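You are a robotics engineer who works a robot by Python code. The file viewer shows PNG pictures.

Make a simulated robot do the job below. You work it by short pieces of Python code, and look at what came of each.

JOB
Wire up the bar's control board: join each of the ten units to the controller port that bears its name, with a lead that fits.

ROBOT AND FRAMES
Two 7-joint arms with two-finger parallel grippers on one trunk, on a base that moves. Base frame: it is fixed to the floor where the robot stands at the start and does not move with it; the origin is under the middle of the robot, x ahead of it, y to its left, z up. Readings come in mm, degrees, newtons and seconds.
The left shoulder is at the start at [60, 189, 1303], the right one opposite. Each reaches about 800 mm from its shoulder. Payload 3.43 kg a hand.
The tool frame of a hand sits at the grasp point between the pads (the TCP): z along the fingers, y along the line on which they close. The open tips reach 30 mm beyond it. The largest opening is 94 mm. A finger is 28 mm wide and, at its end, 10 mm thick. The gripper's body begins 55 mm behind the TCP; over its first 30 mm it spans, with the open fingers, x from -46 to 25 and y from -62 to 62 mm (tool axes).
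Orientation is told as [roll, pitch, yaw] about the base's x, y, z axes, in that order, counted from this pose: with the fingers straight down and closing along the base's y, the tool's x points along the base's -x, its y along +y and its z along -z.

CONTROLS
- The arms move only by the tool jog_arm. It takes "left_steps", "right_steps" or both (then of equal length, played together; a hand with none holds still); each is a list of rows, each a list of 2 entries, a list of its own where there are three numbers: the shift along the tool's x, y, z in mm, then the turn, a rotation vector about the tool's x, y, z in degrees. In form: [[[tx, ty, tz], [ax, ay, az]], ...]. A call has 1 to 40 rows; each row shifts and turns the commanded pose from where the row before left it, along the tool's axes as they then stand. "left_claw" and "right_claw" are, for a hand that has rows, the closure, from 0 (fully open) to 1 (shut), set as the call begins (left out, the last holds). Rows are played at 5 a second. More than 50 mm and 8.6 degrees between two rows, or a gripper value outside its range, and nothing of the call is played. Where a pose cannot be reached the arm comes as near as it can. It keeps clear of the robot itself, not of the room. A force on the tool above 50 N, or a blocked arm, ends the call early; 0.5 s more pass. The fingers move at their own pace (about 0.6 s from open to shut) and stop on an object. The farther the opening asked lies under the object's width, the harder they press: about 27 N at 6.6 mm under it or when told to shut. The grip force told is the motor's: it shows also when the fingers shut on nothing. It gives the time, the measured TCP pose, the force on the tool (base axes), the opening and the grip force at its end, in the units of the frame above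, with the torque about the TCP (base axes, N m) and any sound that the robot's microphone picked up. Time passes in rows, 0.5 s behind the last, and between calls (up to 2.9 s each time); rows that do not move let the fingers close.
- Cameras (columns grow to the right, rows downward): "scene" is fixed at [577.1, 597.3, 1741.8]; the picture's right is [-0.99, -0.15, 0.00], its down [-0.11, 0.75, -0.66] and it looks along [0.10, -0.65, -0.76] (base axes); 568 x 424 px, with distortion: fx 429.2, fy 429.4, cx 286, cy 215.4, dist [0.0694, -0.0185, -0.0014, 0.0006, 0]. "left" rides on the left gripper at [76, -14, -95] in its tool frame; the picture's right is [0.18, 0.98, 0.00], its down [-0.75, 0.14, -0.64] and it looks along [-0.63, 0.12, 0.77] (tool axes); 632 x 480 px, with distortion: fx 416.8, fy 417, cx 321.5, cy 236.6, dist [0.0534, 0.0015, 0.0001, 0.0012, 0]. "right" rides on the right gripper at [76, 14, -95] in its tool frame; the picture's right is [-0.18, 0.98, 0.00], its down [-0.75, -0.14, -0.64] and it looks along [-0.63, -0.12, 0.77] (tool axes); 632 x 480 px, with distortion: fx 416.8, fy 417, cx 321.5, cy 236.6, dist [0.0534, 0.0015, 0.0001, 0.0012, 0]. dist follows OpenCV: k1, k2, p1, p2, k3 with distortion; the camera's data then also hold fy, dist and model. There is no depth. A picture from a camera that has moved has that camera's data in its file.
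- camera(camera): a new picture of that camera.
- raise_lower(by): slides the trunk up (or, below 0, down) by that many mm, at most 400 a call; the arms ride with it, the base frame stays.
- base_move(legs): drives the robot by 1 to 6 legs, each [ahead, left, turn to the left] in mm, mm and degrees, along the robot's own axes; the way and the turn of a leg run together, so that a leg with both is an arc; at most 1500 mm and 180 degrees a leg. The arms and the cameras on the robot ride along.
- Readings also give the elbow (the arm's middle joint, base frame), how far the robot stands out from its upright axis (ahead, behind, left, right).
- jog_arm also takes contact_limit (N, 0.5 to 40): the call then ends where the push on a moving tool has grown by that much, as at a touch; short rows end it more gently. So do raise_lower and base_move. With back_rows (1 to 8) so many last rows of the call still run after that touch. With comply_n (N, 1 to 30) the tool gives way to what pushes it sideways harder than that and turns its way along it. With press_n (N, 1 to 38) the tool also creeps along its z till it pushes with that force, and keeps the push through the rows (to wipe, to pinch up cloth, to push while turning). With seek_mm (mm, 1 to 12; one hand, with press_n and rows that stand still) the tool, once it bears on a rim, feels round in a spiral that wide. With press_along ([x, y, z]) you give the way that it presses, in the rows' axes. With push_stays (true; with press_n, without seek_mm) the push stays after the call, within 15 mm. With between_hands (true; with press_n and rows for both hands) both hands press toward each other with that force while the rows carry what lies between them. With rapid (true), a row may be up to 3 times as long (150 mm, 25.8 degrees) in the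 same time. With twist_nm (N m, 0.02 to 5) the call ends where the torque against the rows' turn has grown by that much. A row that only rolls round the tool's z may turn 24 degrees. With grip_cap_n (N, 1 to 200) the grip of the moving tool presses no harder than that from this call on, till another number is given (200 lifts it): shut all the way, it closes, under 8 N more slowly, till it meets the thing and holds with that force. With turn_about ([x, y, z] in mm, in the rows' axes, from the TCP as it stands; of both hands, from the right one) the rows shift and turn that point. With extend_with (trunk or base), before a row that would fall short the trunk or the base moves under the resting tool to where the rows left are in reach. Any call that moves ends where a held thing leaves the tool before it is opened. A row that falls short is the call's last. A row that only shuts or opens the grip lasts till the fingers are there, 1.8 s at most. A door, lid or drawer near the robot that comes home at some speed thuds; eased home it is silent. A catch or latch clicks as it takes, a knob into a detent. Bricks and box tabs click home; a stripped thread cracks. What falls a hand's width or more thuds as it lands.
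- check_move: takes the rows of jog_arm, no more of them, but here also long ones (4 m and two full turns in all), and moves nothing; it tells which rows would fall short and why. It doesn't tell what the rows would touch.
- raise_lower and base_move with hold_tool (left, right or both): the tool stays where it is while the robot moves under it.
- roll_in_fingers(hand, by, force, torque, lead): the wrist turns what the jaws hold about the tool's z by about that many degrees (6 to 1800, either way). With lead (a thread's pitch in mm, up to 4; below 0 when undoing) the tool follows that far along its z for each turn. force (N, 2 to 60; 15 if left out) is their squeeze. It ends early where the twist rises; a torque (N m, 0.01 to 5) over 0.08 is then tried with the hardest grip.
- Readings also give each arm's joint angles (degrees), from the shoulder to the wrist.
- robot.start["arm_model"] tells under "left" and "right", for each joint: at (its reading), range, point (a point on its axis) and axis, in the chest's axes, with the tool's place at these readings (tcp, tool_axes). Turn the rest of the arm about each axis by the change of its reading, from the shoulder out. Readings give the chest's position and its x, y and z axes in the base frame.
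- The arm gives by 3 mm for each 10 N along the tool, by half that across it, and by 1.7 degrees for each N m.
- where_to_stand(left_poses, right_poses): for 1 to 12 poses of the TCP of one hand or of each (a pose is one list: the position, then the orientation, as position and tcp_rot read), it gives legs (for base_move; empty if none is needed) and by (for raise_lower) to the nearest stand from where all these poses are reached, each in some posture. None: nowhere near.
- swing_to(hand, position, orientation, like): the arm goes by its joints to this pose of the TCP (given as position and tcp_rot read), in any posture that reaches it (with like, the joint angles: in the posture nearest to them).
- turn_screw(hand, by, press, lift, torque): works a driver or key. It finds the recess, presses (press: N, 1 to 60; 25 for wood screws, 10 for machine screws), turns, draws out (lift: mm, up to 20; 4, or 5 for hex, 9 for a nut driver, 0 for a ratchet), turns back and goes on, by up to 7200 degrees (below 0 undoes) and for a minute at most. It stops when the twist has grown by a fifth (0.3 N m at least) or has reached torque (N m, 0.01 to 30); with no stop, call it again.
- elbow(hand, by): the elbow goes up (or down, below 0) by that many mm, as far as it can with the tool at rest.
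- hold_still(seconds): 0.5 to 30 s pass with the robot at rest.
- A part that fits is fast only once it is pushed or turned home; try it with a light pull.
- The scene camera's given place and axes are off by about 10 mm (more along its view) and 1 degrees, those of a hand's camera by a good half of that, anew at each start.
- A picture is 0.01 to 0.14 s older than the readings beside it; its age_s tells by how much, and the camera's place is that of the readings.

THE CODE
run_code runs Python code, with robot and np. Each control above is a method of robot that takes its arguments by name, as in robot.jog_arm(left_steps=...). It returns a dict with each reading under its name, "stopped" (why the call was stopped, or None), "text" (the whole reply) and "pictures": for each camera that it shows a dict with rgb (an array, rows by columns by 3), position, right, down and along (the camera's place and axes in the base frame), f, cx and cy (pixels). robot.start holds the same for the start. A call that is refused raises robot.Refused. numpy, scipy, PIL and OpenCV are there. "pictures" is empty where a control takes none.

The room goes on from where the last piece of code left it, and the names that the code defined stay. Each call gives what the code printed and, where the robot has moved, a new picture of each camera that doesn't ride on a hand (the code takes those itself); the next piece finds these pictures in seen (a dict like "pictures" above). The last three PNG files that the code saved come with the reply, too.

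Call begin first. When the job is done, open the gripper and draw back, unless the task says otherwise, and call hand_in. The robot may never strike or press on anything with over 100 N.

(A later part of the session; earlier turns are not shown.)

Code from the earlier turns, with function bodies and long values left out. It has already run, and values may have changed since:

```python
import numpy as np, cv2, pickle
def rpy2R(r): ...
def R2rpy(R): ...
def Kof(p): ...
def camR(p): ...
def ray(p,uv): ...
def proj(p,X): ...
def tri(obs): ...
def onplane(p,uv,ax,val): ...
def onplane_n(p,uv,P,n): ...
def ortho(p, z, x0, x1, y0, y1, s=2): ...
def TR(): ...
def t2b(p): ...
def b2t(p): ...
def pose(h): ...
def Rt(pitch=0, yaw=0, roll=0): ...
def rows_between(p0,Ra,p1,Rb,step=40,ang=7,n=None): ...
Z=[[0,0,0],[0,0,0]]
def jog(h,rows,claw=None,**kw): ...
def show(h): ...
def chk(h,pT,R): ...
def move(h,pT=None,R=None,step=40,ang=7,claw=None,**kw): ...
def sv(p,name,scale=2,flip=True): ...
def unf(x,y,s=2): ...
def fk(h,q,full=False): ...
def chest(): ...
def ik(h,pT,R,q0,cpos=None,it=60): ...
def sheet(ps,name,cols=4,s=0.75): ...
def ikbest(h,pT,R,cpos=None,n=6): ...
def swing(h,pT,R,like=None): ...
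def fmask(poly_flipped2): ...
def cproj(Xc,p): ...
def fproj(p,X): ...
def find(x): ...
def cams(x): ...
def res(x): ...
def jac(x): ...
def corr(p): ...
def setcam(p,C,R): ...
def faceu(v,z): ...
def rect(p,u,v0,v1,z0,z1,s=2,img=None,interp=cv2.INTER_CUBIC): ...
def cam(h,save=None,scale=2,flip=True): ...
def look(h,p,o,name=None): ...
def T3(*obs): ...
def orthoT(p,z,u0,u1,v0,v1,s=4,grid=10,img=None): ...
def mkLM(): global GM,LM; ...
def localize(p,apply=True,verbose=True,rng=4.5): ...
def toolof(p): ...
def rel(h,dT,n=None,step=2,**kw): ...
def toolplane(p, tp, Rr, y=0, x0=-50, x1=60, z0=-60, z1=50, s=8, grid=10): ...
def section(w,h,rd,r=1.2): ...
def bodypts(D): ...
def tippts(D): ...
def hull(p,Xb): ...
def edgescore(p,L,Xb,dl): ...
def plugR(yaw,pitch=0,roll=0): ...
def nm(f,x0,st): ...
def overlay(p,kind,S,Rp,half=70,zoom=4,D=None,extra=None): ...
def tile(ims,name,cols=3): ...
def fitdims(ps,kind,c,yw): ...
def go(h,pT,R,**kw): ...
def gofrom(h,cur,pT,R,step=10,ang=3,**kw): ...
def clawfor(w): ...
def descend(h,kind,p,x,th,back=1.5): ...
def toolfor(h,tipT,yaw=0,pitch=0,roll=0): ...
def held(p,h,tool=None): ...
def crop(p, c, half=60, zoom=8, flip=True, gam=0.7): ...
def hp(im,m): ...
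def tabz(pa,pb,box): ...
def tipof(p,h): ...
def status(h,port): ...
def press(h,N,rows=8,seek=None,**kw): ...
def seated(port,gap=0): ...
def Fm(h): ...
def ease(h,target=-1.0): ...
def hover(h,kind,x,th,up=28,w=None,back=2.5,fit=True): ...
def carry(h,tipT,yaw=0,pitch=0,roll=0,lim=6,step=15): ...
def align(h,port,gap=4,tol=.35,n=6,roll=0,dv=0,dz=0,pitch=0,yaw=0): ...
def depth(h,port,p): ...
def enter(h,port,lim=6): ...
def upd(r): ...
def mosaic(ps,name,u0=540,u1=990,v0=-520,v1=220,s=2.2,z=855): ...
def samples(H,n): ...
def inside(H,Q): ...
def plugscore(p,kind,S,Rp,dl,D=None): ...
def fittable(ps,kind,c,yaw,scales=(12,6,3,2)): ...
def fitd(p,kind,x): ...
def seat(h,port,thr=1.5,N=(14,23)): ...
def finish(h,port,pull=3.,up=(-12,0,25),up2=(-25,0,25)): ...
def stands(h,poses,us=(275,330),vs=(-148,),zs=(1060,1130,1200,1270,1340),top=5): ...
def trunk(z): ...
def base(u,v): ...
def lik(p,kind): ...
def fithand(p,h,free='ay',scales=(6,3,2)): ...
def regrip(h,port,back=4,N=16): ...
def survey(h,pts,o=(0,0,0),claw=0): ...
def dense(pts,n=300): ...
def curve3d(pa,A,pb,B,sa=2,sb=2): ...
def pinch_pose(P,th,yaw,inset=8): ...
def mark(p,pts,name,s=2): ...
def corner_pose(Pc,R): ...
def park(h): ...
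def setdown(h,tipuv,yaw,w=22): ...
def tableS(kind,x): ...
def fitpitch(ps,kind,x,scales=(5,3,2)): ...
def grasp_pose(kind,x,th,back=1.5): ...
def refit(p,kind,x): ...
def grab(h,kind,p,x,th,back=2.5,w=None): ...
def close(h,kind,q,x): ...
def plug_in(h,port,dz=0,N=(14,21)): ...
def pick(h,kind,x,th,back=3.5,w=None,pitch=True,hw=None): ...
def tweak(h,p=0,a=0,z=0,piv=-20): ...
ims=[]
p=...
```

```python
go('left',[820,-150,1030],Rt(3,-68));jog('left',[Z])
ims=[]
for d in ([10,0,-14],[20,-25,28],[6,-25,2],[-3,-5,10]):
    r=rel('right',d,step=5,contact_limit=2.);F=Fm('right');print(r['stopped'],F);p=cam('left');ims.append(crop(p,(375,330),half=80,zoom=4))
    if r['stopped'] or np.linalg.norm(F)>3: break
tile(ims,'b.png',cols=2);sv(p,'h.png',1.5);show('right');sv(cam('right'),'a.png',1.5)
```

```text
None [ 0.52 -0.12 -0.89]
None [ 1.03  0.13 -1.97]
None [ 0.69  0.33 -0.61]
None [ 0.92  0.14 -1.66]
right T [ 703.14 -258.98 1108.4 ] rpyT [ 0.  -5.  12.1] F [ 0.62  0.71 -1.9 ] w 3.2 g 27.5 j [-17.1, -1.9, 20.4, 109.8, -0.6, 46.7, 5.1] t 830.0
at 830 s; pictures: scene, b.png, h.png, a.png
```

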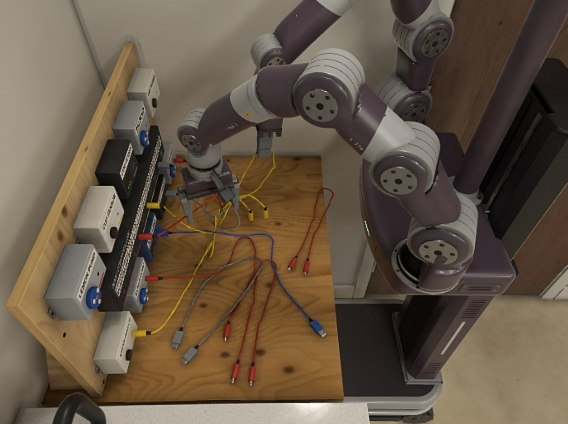

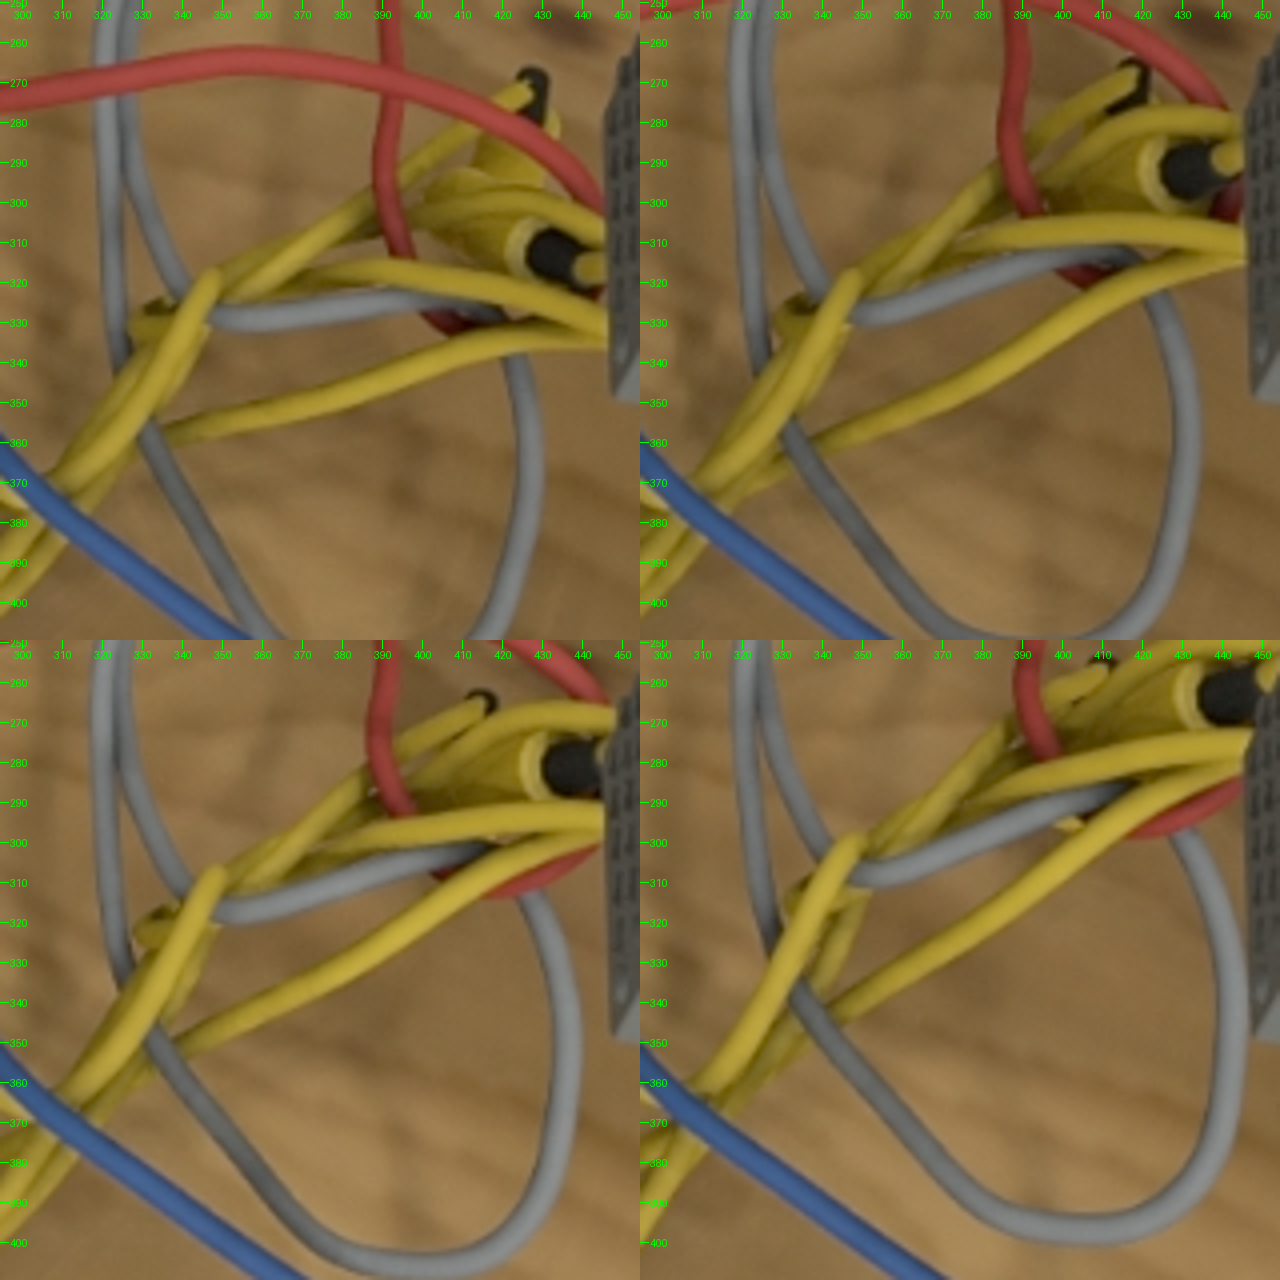

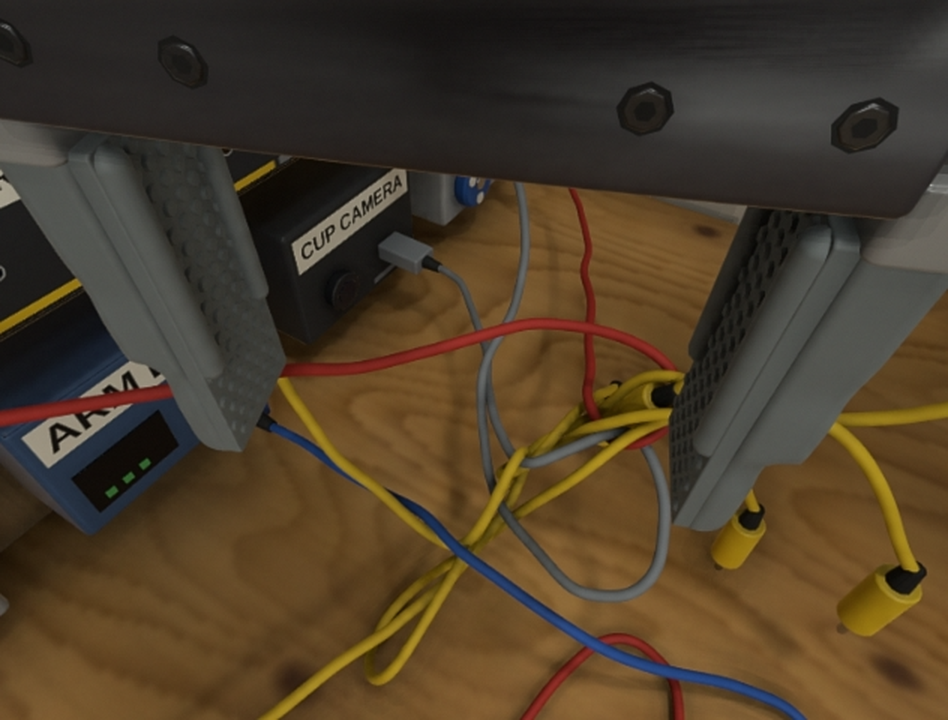

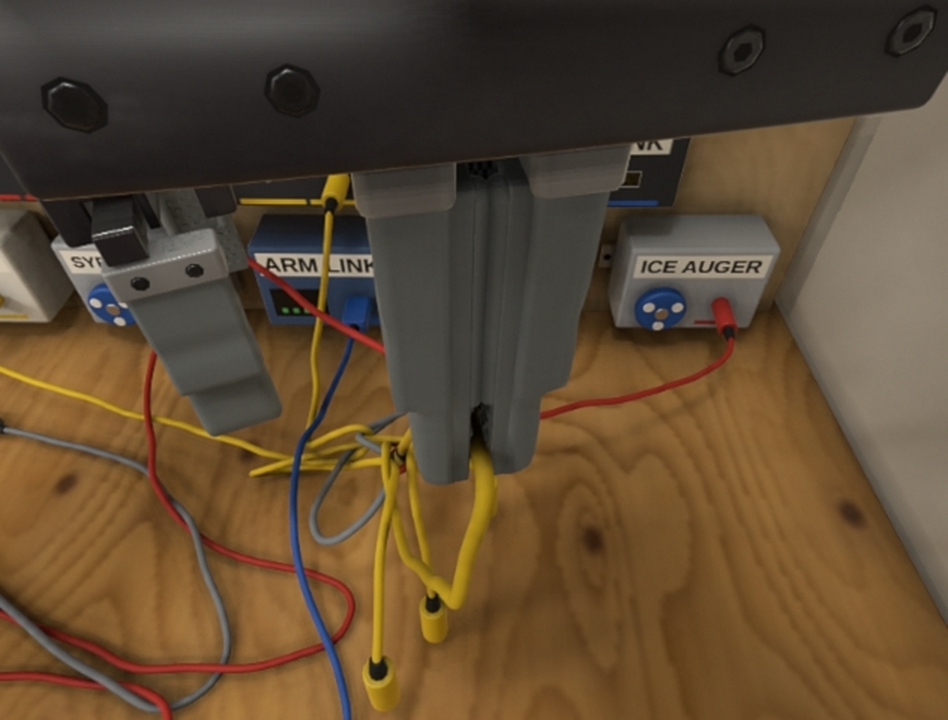

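```python
go('left',[812,-165,1030],Rt(3,-75));jog('left',[Z])
ims=[]
for i in range(4):
    r=rel('right',[-2,-2,6],step=3,contact_limit=2.);F=Fm('right');print(r['stopped'],F);p=cam('left');ims.append(crop(p,(380,270),half=80,zoom=4))
    if r['stopped'] or np.linalg.norm(F)>3.3: break
tile(ims,'b.png',cols=2);sv(p,'h.png',1.5);show('right')
```

```text
None [ 0.71  0.66 -1.51]
None [ 0.79  0.31 -1.48]
None [ 0.81  0.38 -1.55]
None [ 1.28  0.23 -2.07]
right T [ 695.09 -268.95 1132.9 ] rpyT [ 0.  -5.  12.1] F [ 0.86 -0.34 -1.2 ] w 3.2 g 27.3 j [-16.0, -4.5, 18.7, 110.6, -0.4, 50.2, 3.9] t 838.4
at 838 s; pictures: scene, b.png, h.png
```

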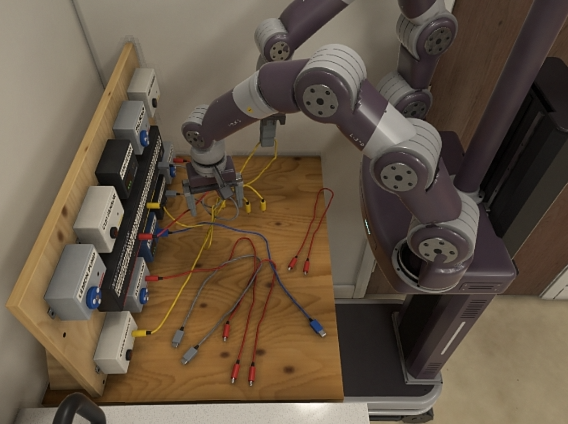

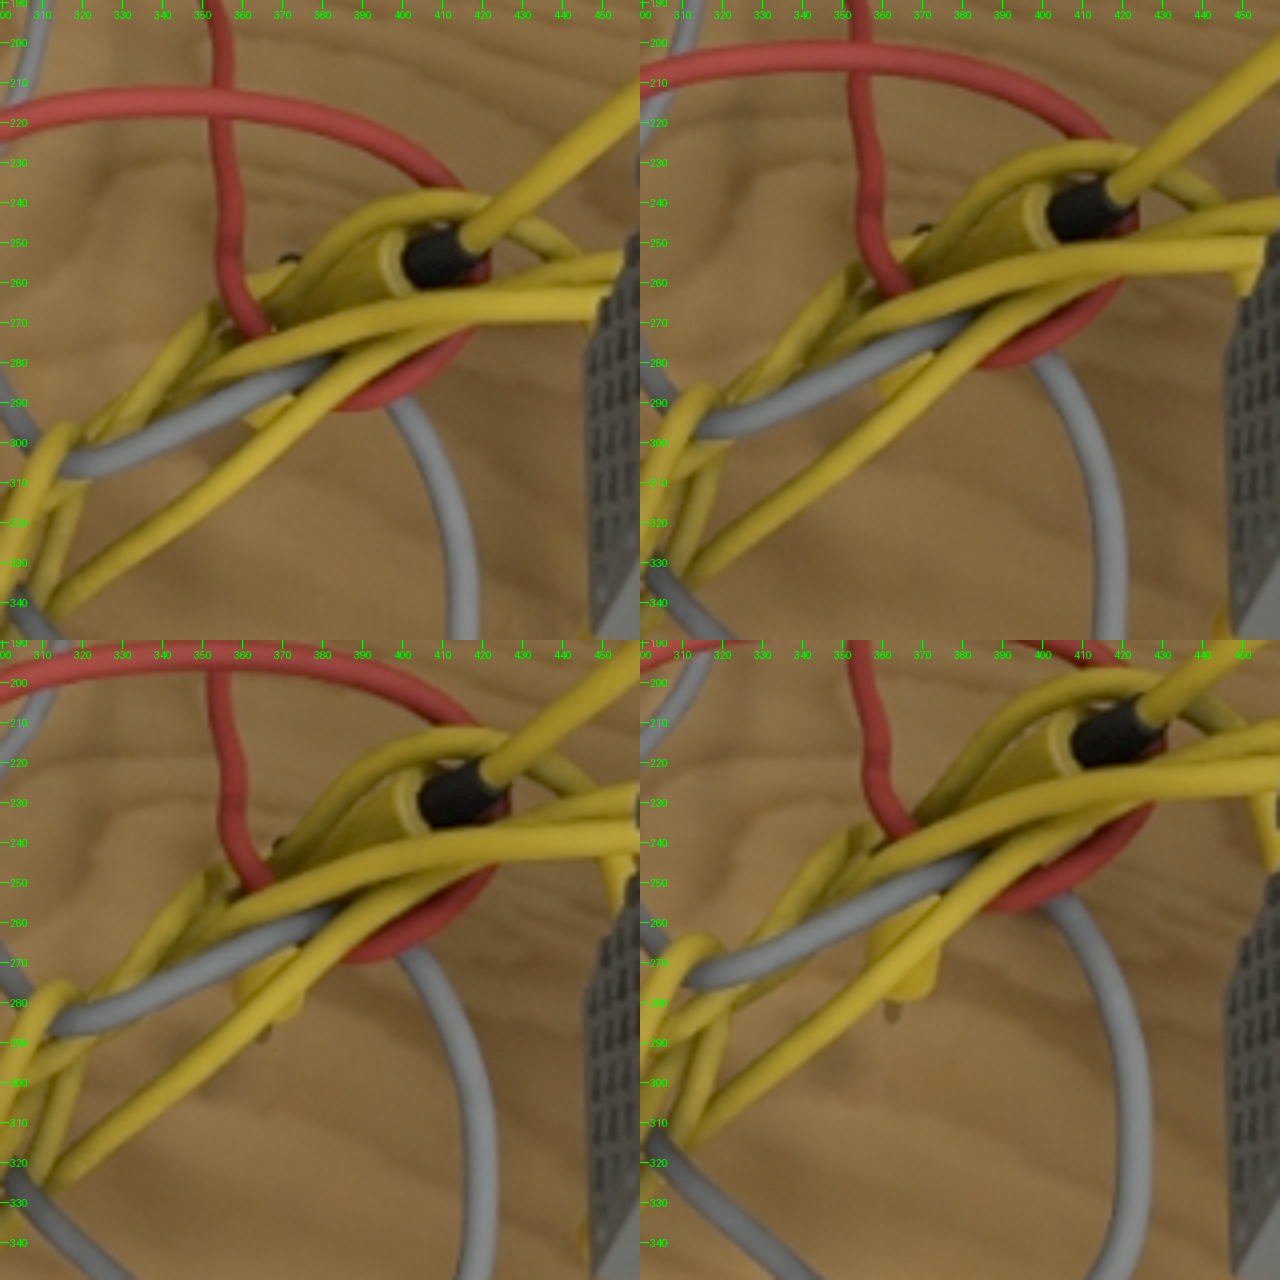

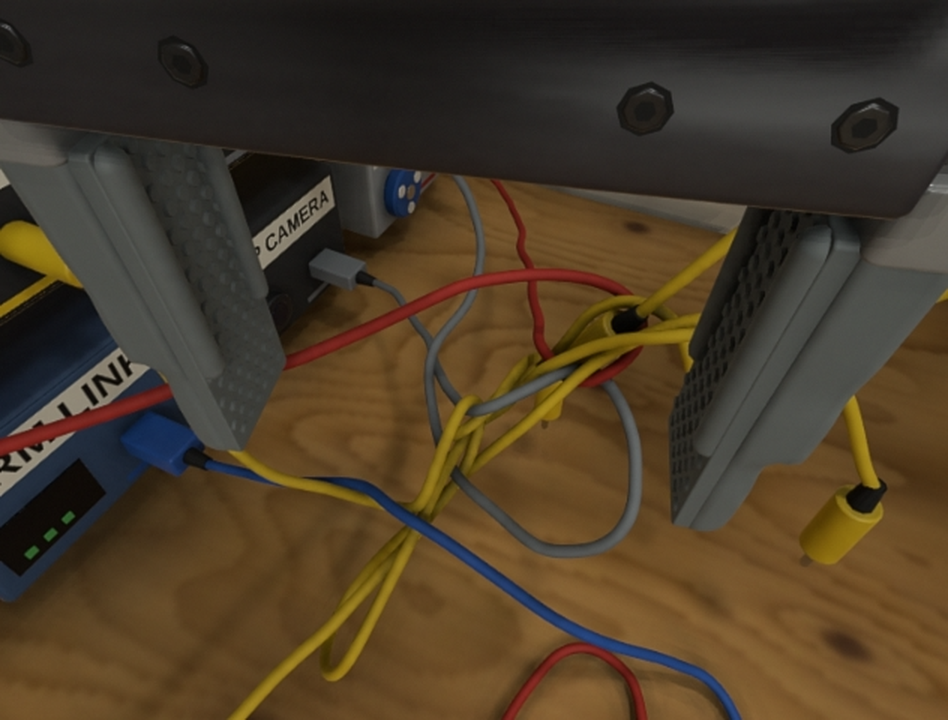

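```python
go('left',[800,-60,1040],Rt(10,-78));jog('left',[Z])
p=cam('left');ims=[crop(p,(340,240),half=80,zoom=4)]
for pt,o in (([745,-255,1145],(14,12)),([800,-245,1155],(22,12)),([840,-240,1155],(28,12))):
    try: go('right',pt,Rt(*o),step=6,ang=3,contact_limit=2.)
    except RuntimeError as e: print(e);break
    F=Fm('right');print(F);p=cam('left');ims.append(crop(p,(340,240),half=80,zoom=4))
    if np.linalg.norm(F)>3: break
tile(ims,'b.png',cols=2);sv(p,'h.png',1.5);show('right')
```

```text
[ 0.61  0.07 -1.58]
[-0.19  0.15 -1.37]
[ 0.18  0.02 -0.49]
right T [ 839.47 -238.86 1155.  ] rpyT [ -0.2 -27.9  11.8] F [ 1.17 -0.89  0.  ] w 3.2 g 27.0 j [-15.3, 7.2, 17.7, 94.3, -3.2, 32.8, 5.5] t 849.6
at 850 s; pictures: scene, b.png, h.png
```

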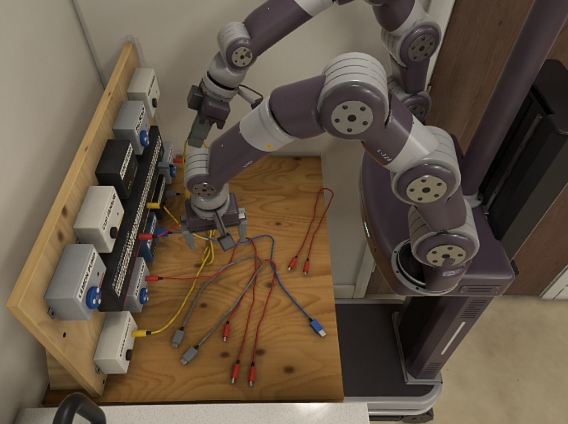

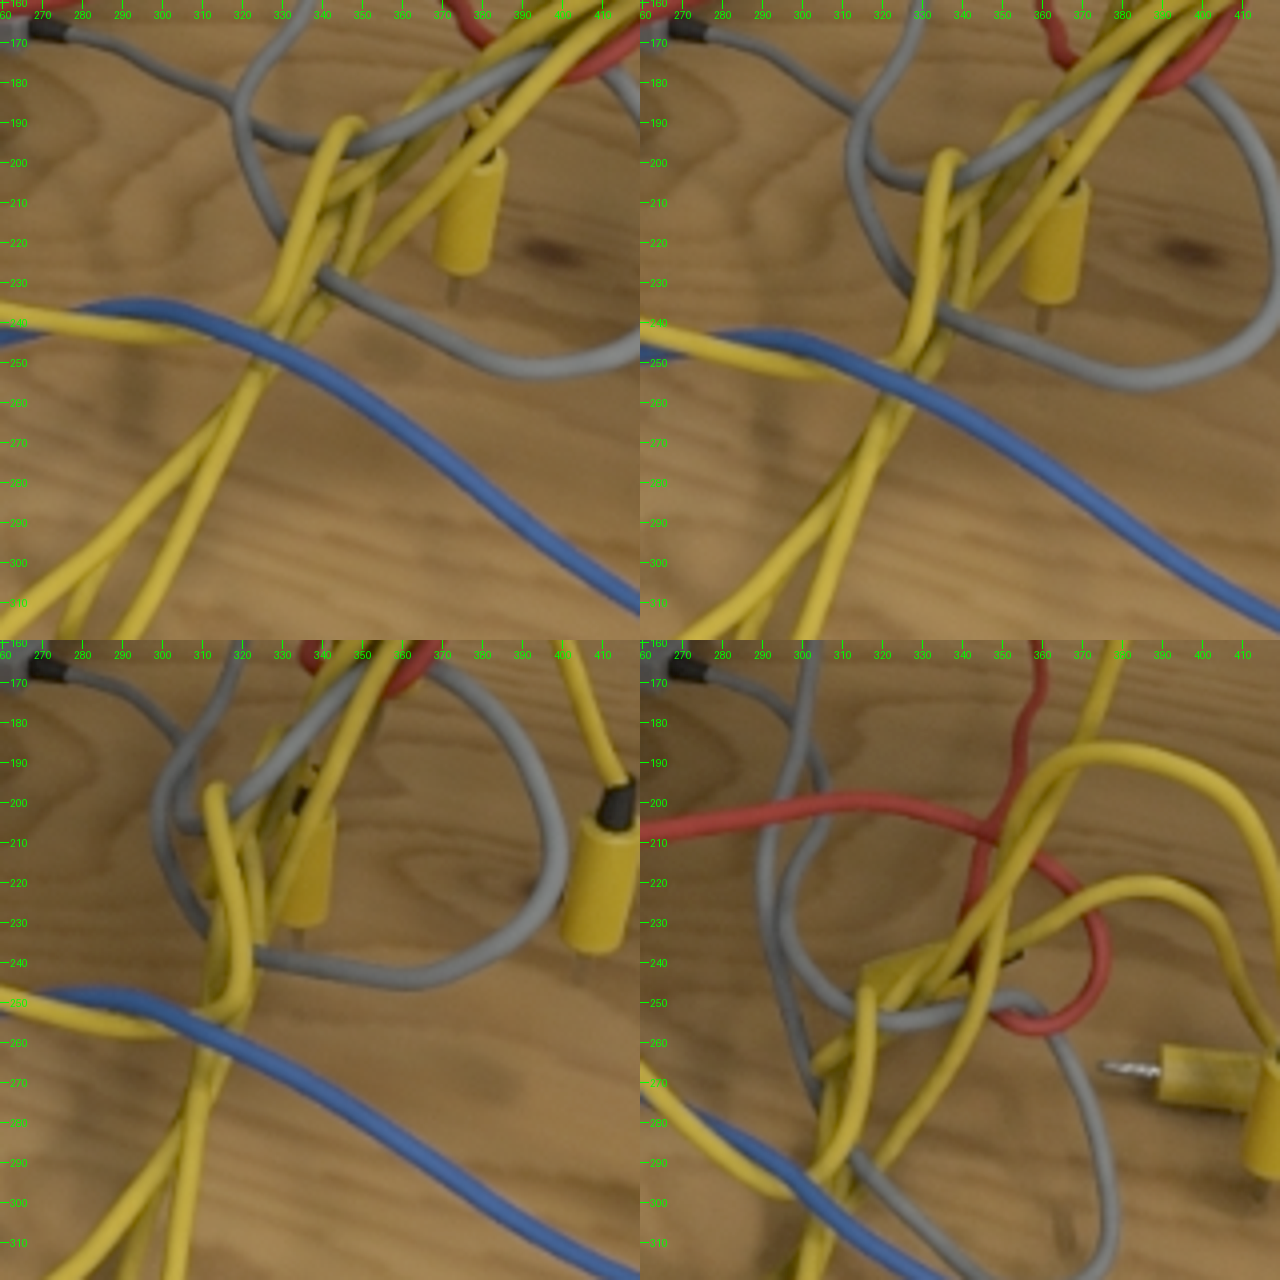

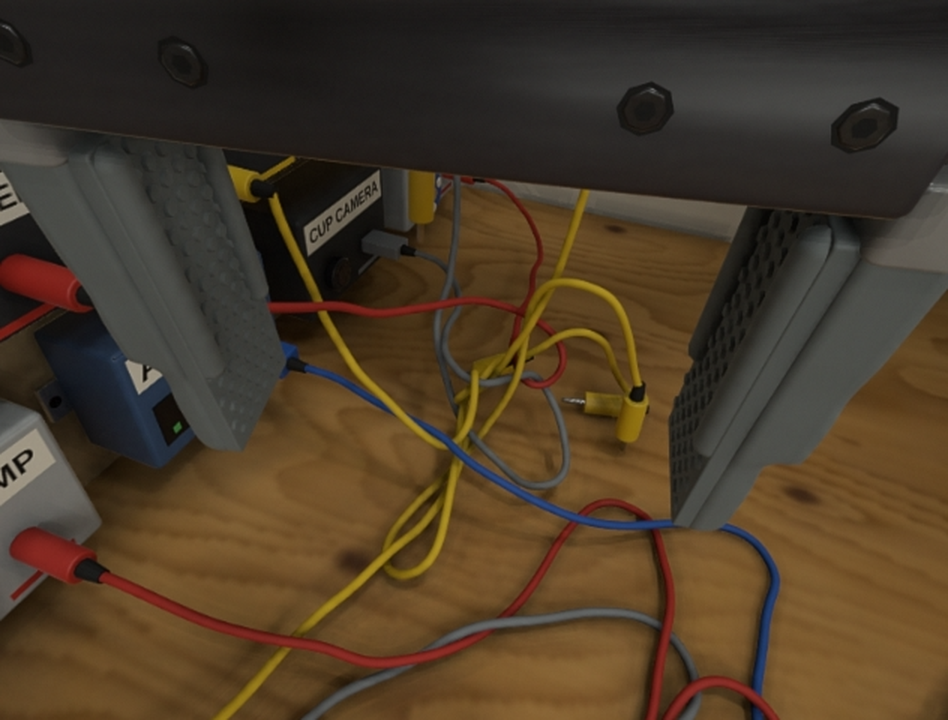

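```python
go('right',[760,-330,1110],Rt(14,12),step=8,ang=3,contact_limit=2.5);print(Fm('right'))
go('left',[770,-130,1030],Rt(5,-68));jog('left',[Z]);p=cam('left');sv(p,'h.png',2);sv(cam('right'),'a.png',1.5)
```

```text
[ 0.23  0.79 -0.86]
at 859 s; pictures: scene, h.png, a.png
```

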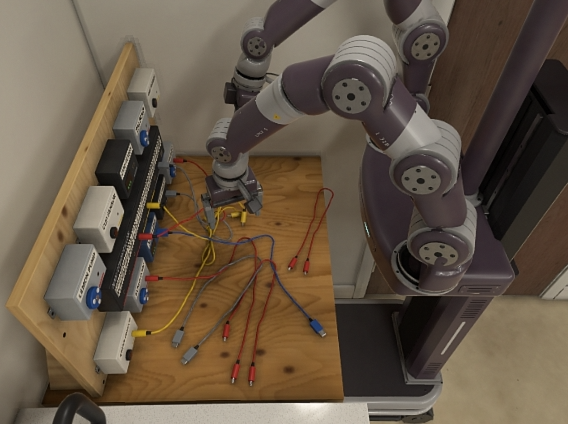

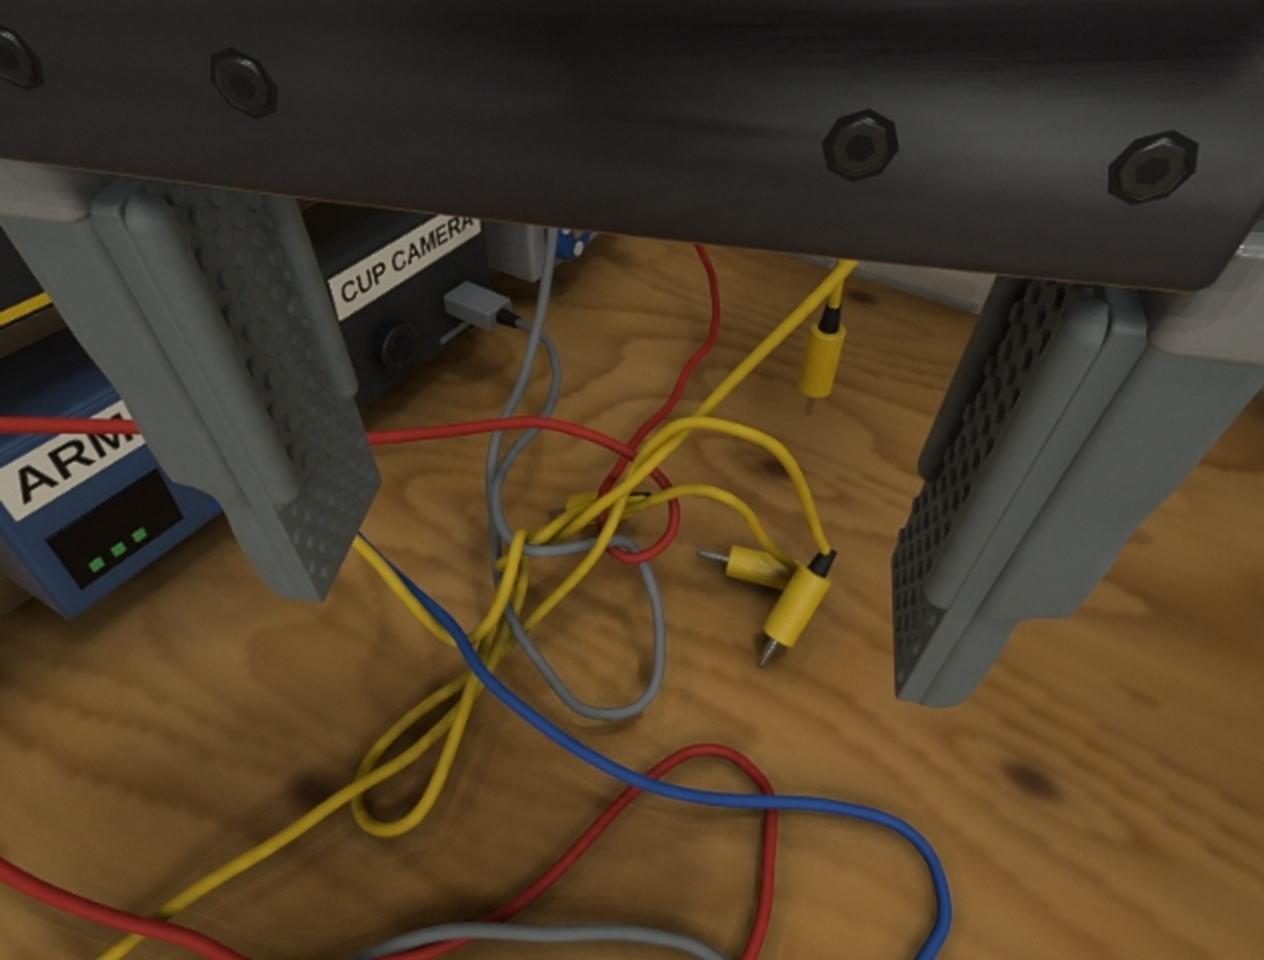

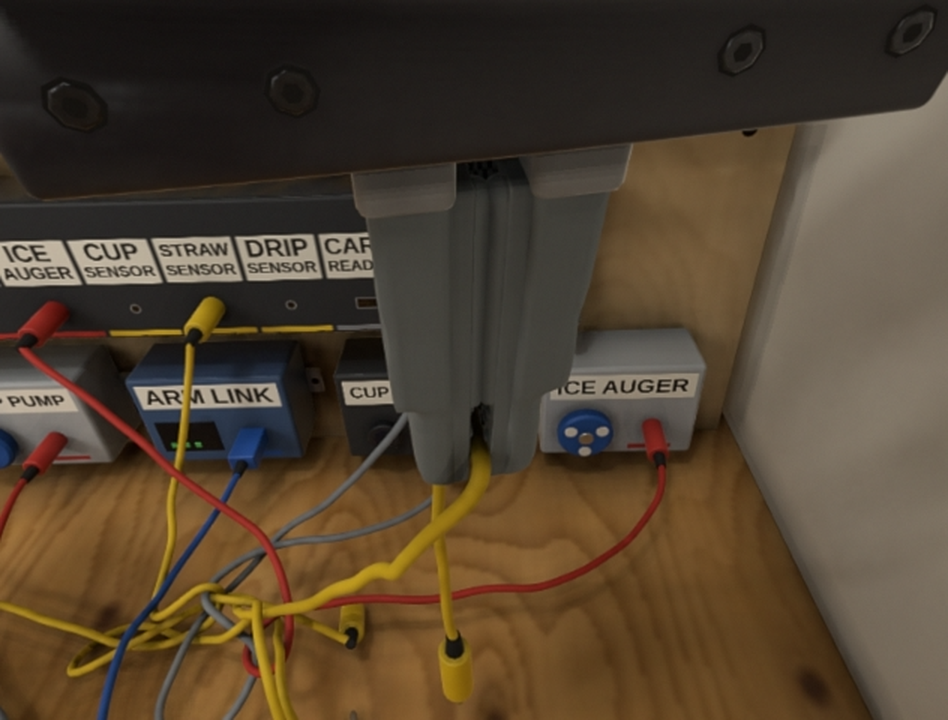

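```python
go('right',[770,-385,1062],Rt(10,0),step=8,ang=3,contact_limit=2.5);jog('right',[Z]*3);sv(cam('right'),'a.png',1)
go('right',[730,-385,1000],Rt(8,-5),step=8,ang=3,contact_limit=2.5)
go('right',[668,-365,900],Rt(8,-15),step=8,ang=3,contact_limit=2.5);print(Fm('right'))
jog('right',[Z]*3,claw=clawfor(12));rel('right',[0,0,50],step=6)
go('left',[740,-40,1060],Rt(10,-35));park('left')
SV=survey('right',[[740,-370,985],[760,-250,990]],o=(3,0,0))
sv(SV[0],'b.png',2);sv(SV[1],'c.png',2)
```

```text
[0.71 0.07 0.16]
at 883 s; pictures: scene, a.png, b.png, c.png
```

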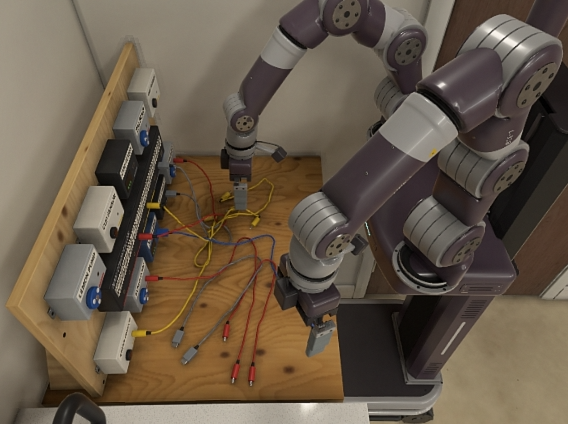

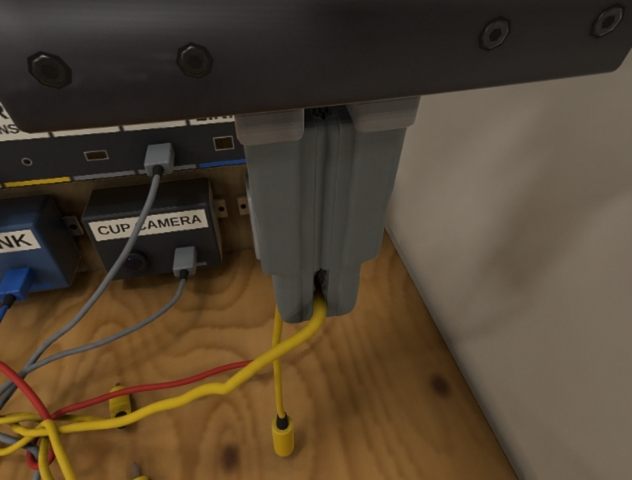

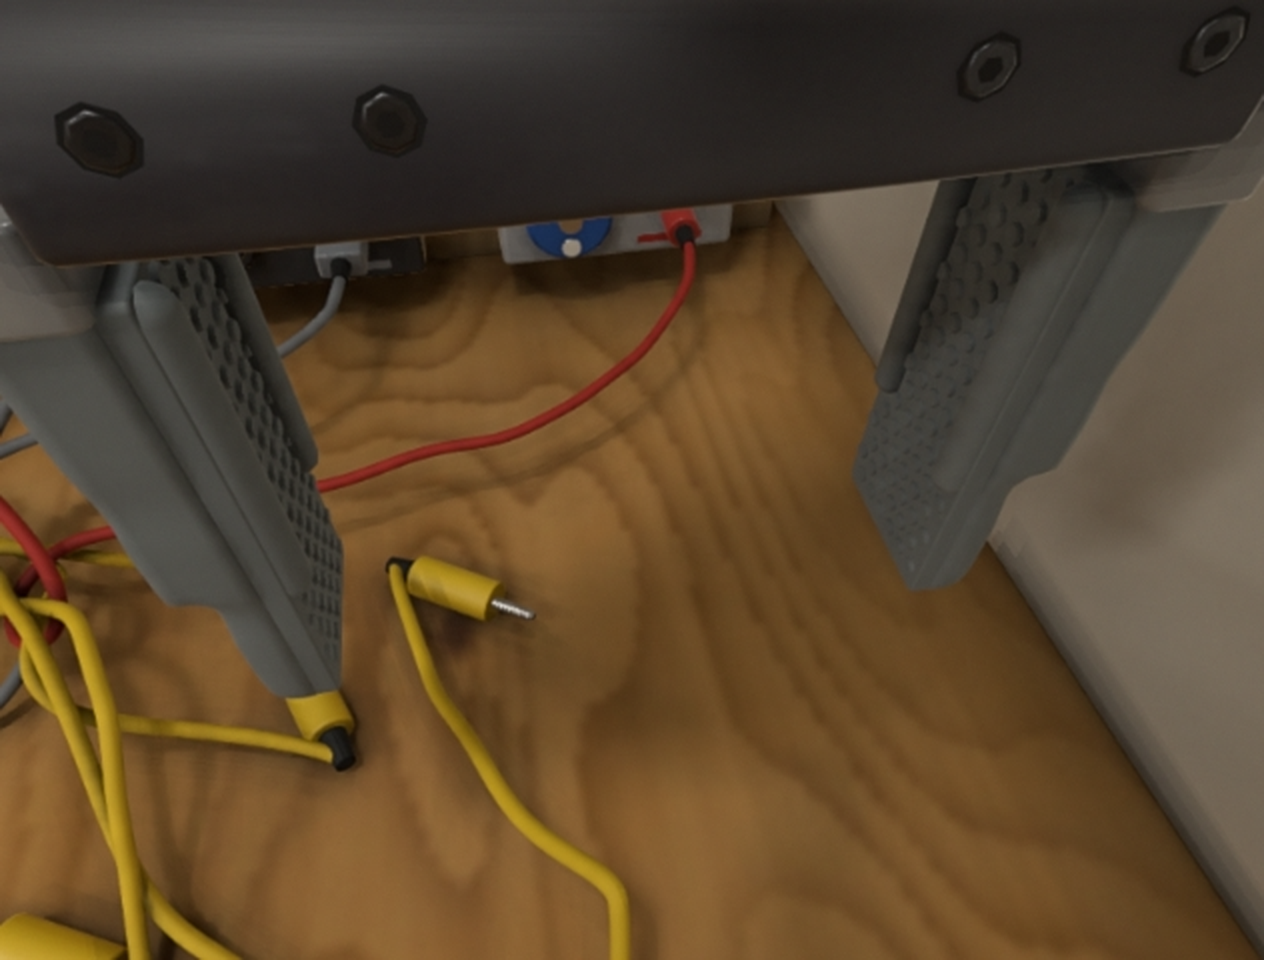

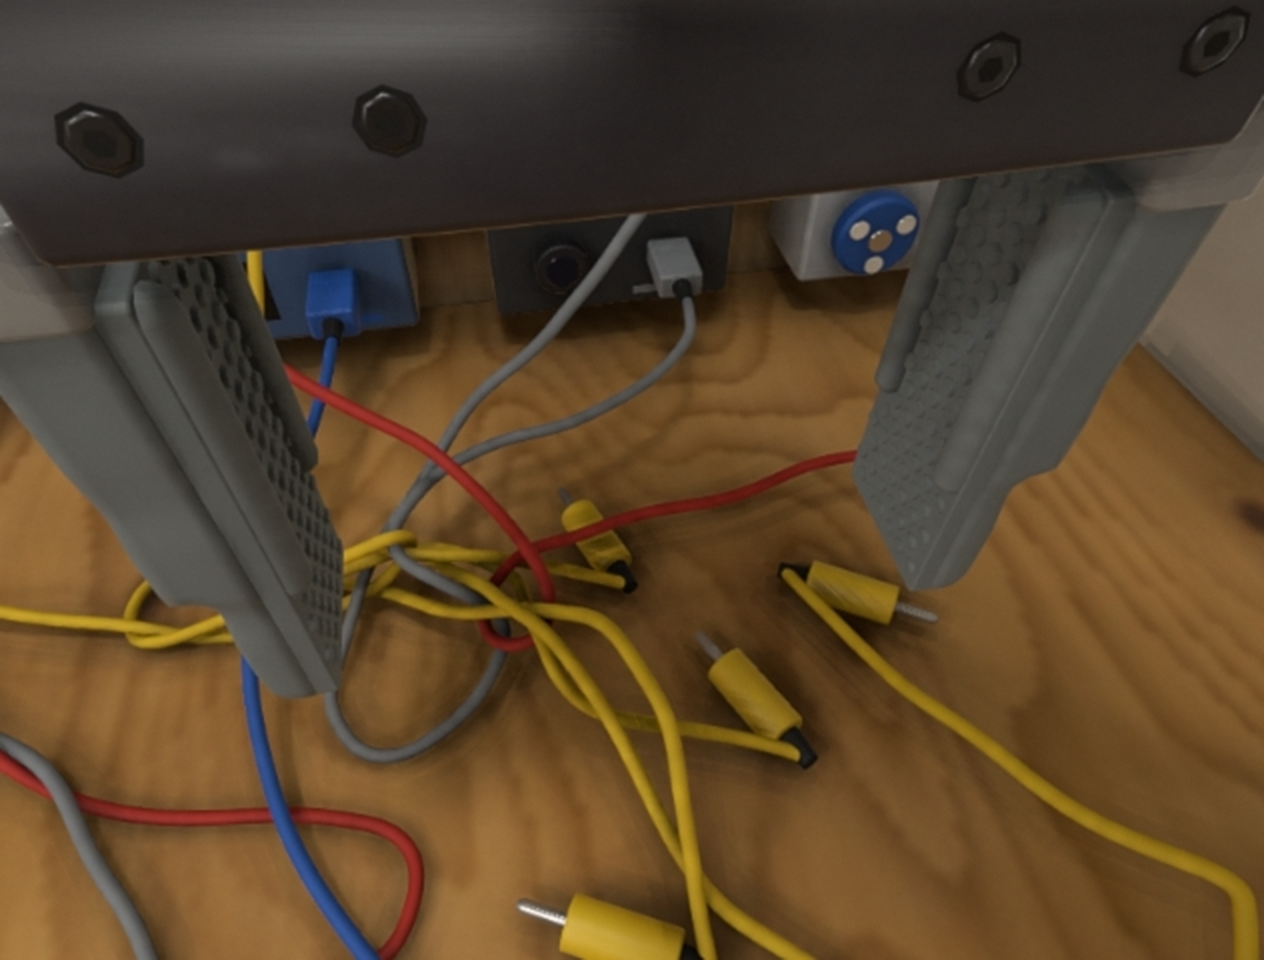

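```python
go('right',[815,-275,975],Rt(0,20),claw=0);jog('right',[Z]);A=cam('right')
go('right',[760,-290,950],Rt(22,20));jog('right',[Z]);B=cam('right')
sv(A,'a.png',2);sv(B,'b.png',2)
xYL,s=fittable([A,B,SV[1]],'yel',(847,-255),22);print(xYL,s,fitpitch([A,B,SV[1]],'yel',xYL))
tile([overlay(p_,'yel',*tableS('yel',xYL),half=50) for p_ in (A,B,SV[1])],'fit.png')
```

```text
[ 857.75 -254.49   22.76] 0.3240482181616509 (array([ 857.74, -254.51,   22.64,   -0.03]), 0.32)
at 888 s; pictures: scene, a.png, b.png, fit.png
```

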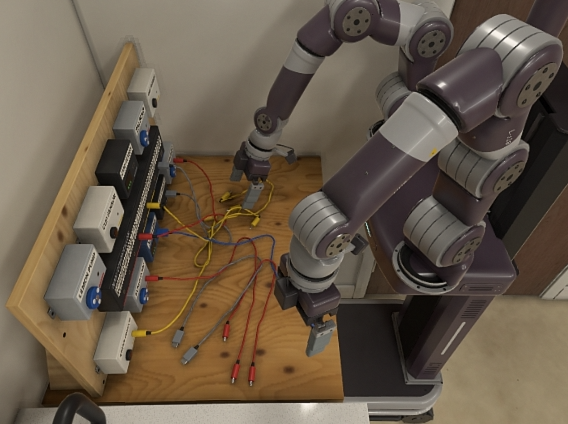

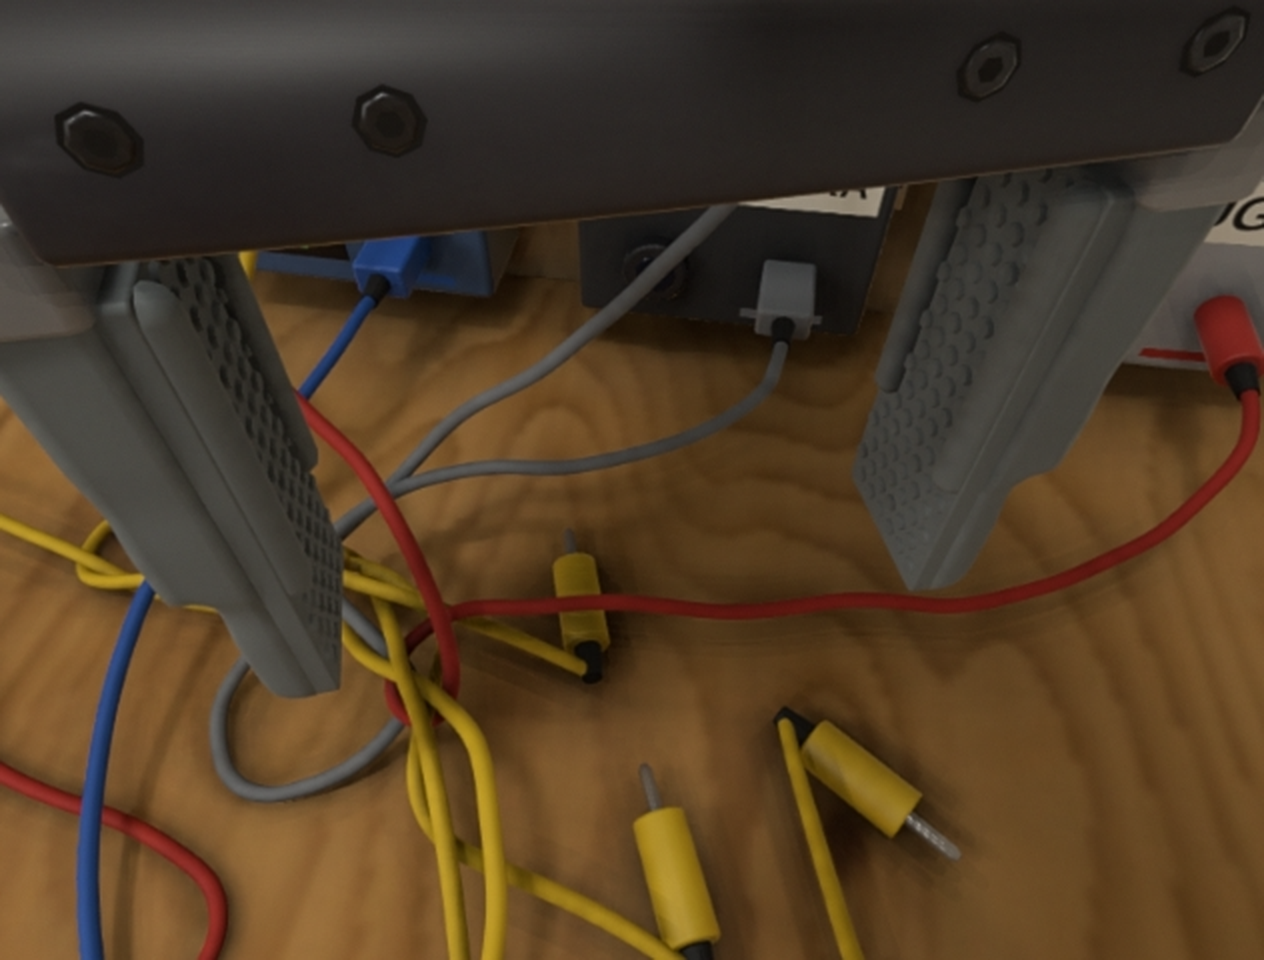

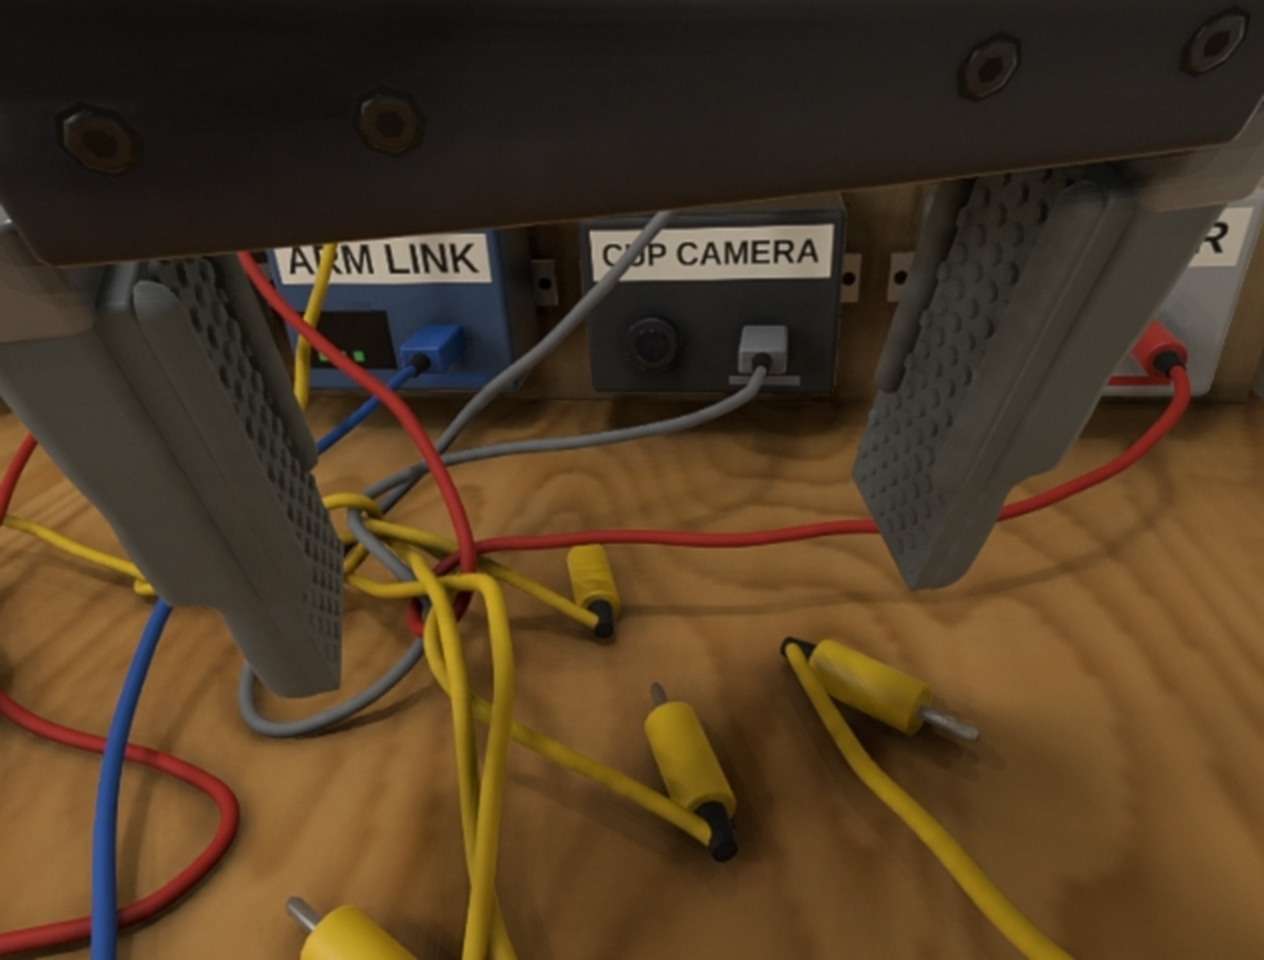

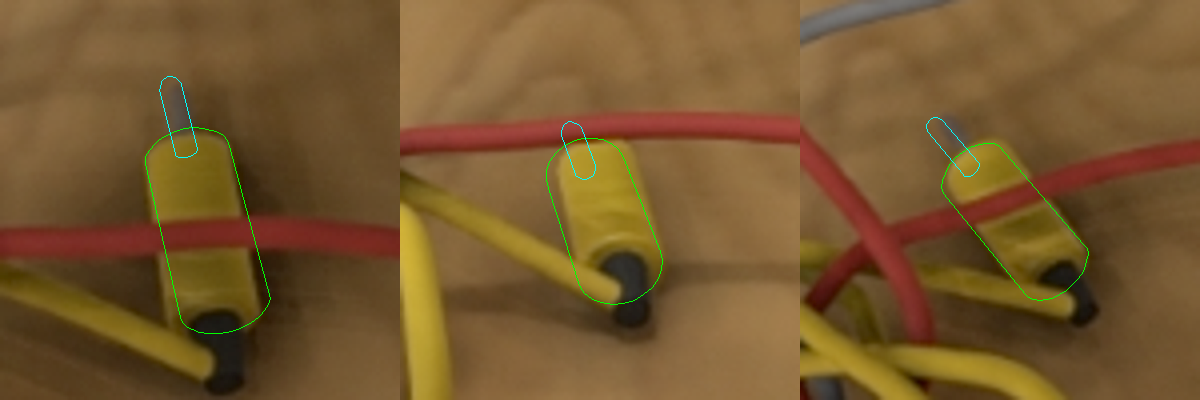

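```python
print('red u');curve3d(A,[(470,608),(530,605),(590,603),(660,606),(730,611)],B,[(445,565),(480,547),(540,541),(600,537),(680,539),(760,540),(850,527)])
print('red c');curve3d(A,[(320,420),(380,485),(420,565),(445,635),(452,690)],B,[(250,265),(290,320),(350,365),(410,420),(445,480),(465,540),(468,600)])
print('gray u');curve3d(A,[(420,478),(500,466),(580,465),(680,440),(760,395)],B,[(375,495),(440,460),(520,447),(600,436),(690,423),(745,395),(762,370)])
print('gray c');curve3d(A,[(410,465),(470,408),(550,362),(620,305),(700,228)],B,[(400,495),(450,435),(490,392),(550,340),(610,280),(660,218)])
g,R=grasp_pose('yel',xYL,26,3.5);print(g,[ (k,(g+b2t(R@np.array(v))).round()) for k,v in dict(rear=[14,0,30],front=[-14,0,30],rear_up=[14,0,0],front_up=[-14,0,-20],body_front=[-46,0,-55],cam=[76,14,-95]).items()])
```

```text
red u
(470, 608) [([835.0, -231.0, 883.0], np.float64(-0.1))]
(530, 605) [([837.0, -246.0, 884.0], np.float64(-0.1))]
(590, 603) [([840.0, -261.0, 884.0], np.float64(-0.1))]
(660, 606) [([843.0, -278.0, 883.0], np.float64(-0.2))]
(730, 611) [([845.0, -296.0, 882.0], np.float64(-0.0))]
red c
(320, 420) [([852.0, -197.0, 927.0], np.float64(-0.1))]
(380, 485) [([842.0, -213.0, 920.0], np.float64(-0.1))]
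(420, 565) [([825.0, -227.0, 915.0], np.float64(-0.1))]
(445, 635) [([812.0, -236.0, 910.0], np.float64(-0.1))]
(452, 690) [([797.0, -243.0, 917.0], np.float64(-0.0))]
gray u
(420, 478) [([866.0, -210.0, 894.0], np.float64(-0.2))]
(500, 466) [([872.0, -230.0, 895.0], np.float64(-0.2))]
(580, 465) [([873.0, -252.0, 898.0], np.float64(-0.2))]
(680, 440) [([890.0, -277.0, 895.0], np.float64(-0.3))]
(760, 395) [([911.0, -298.0, 895.0], np.float64(-0.0))]
gray c
(410, 465) [([871.0, -205.0, 893.0], np.float64(-0.2))]
(470, 408) [([879.0, -222.0, 909.0], np.float64(-0.2))]
(550, 362) [([881.0, -244.0, 927.0], np.float64(-0.2))]
(620, 305) [([887.0, -261.0, 941.0], np.float64(-0.2))]
(700, 228) [([896.0, -277.0, 958.0], np.float64(-1.7))]
[ 843.84 -260.33  882.9 ] [('rear', array([ 844., -260.,  850.])), ('front', array([ 868., -250.,  862.])), ('rear_up', array([ 832., -265.,  877.])), ('front_up', array([ 847., -259.,  907.])), ('body_front', array([ 860., -254.,  952.])), ('cam', array([ 737., -290.,  935.]))]
at 888 s; pictures: none, as the robot has not moved
```

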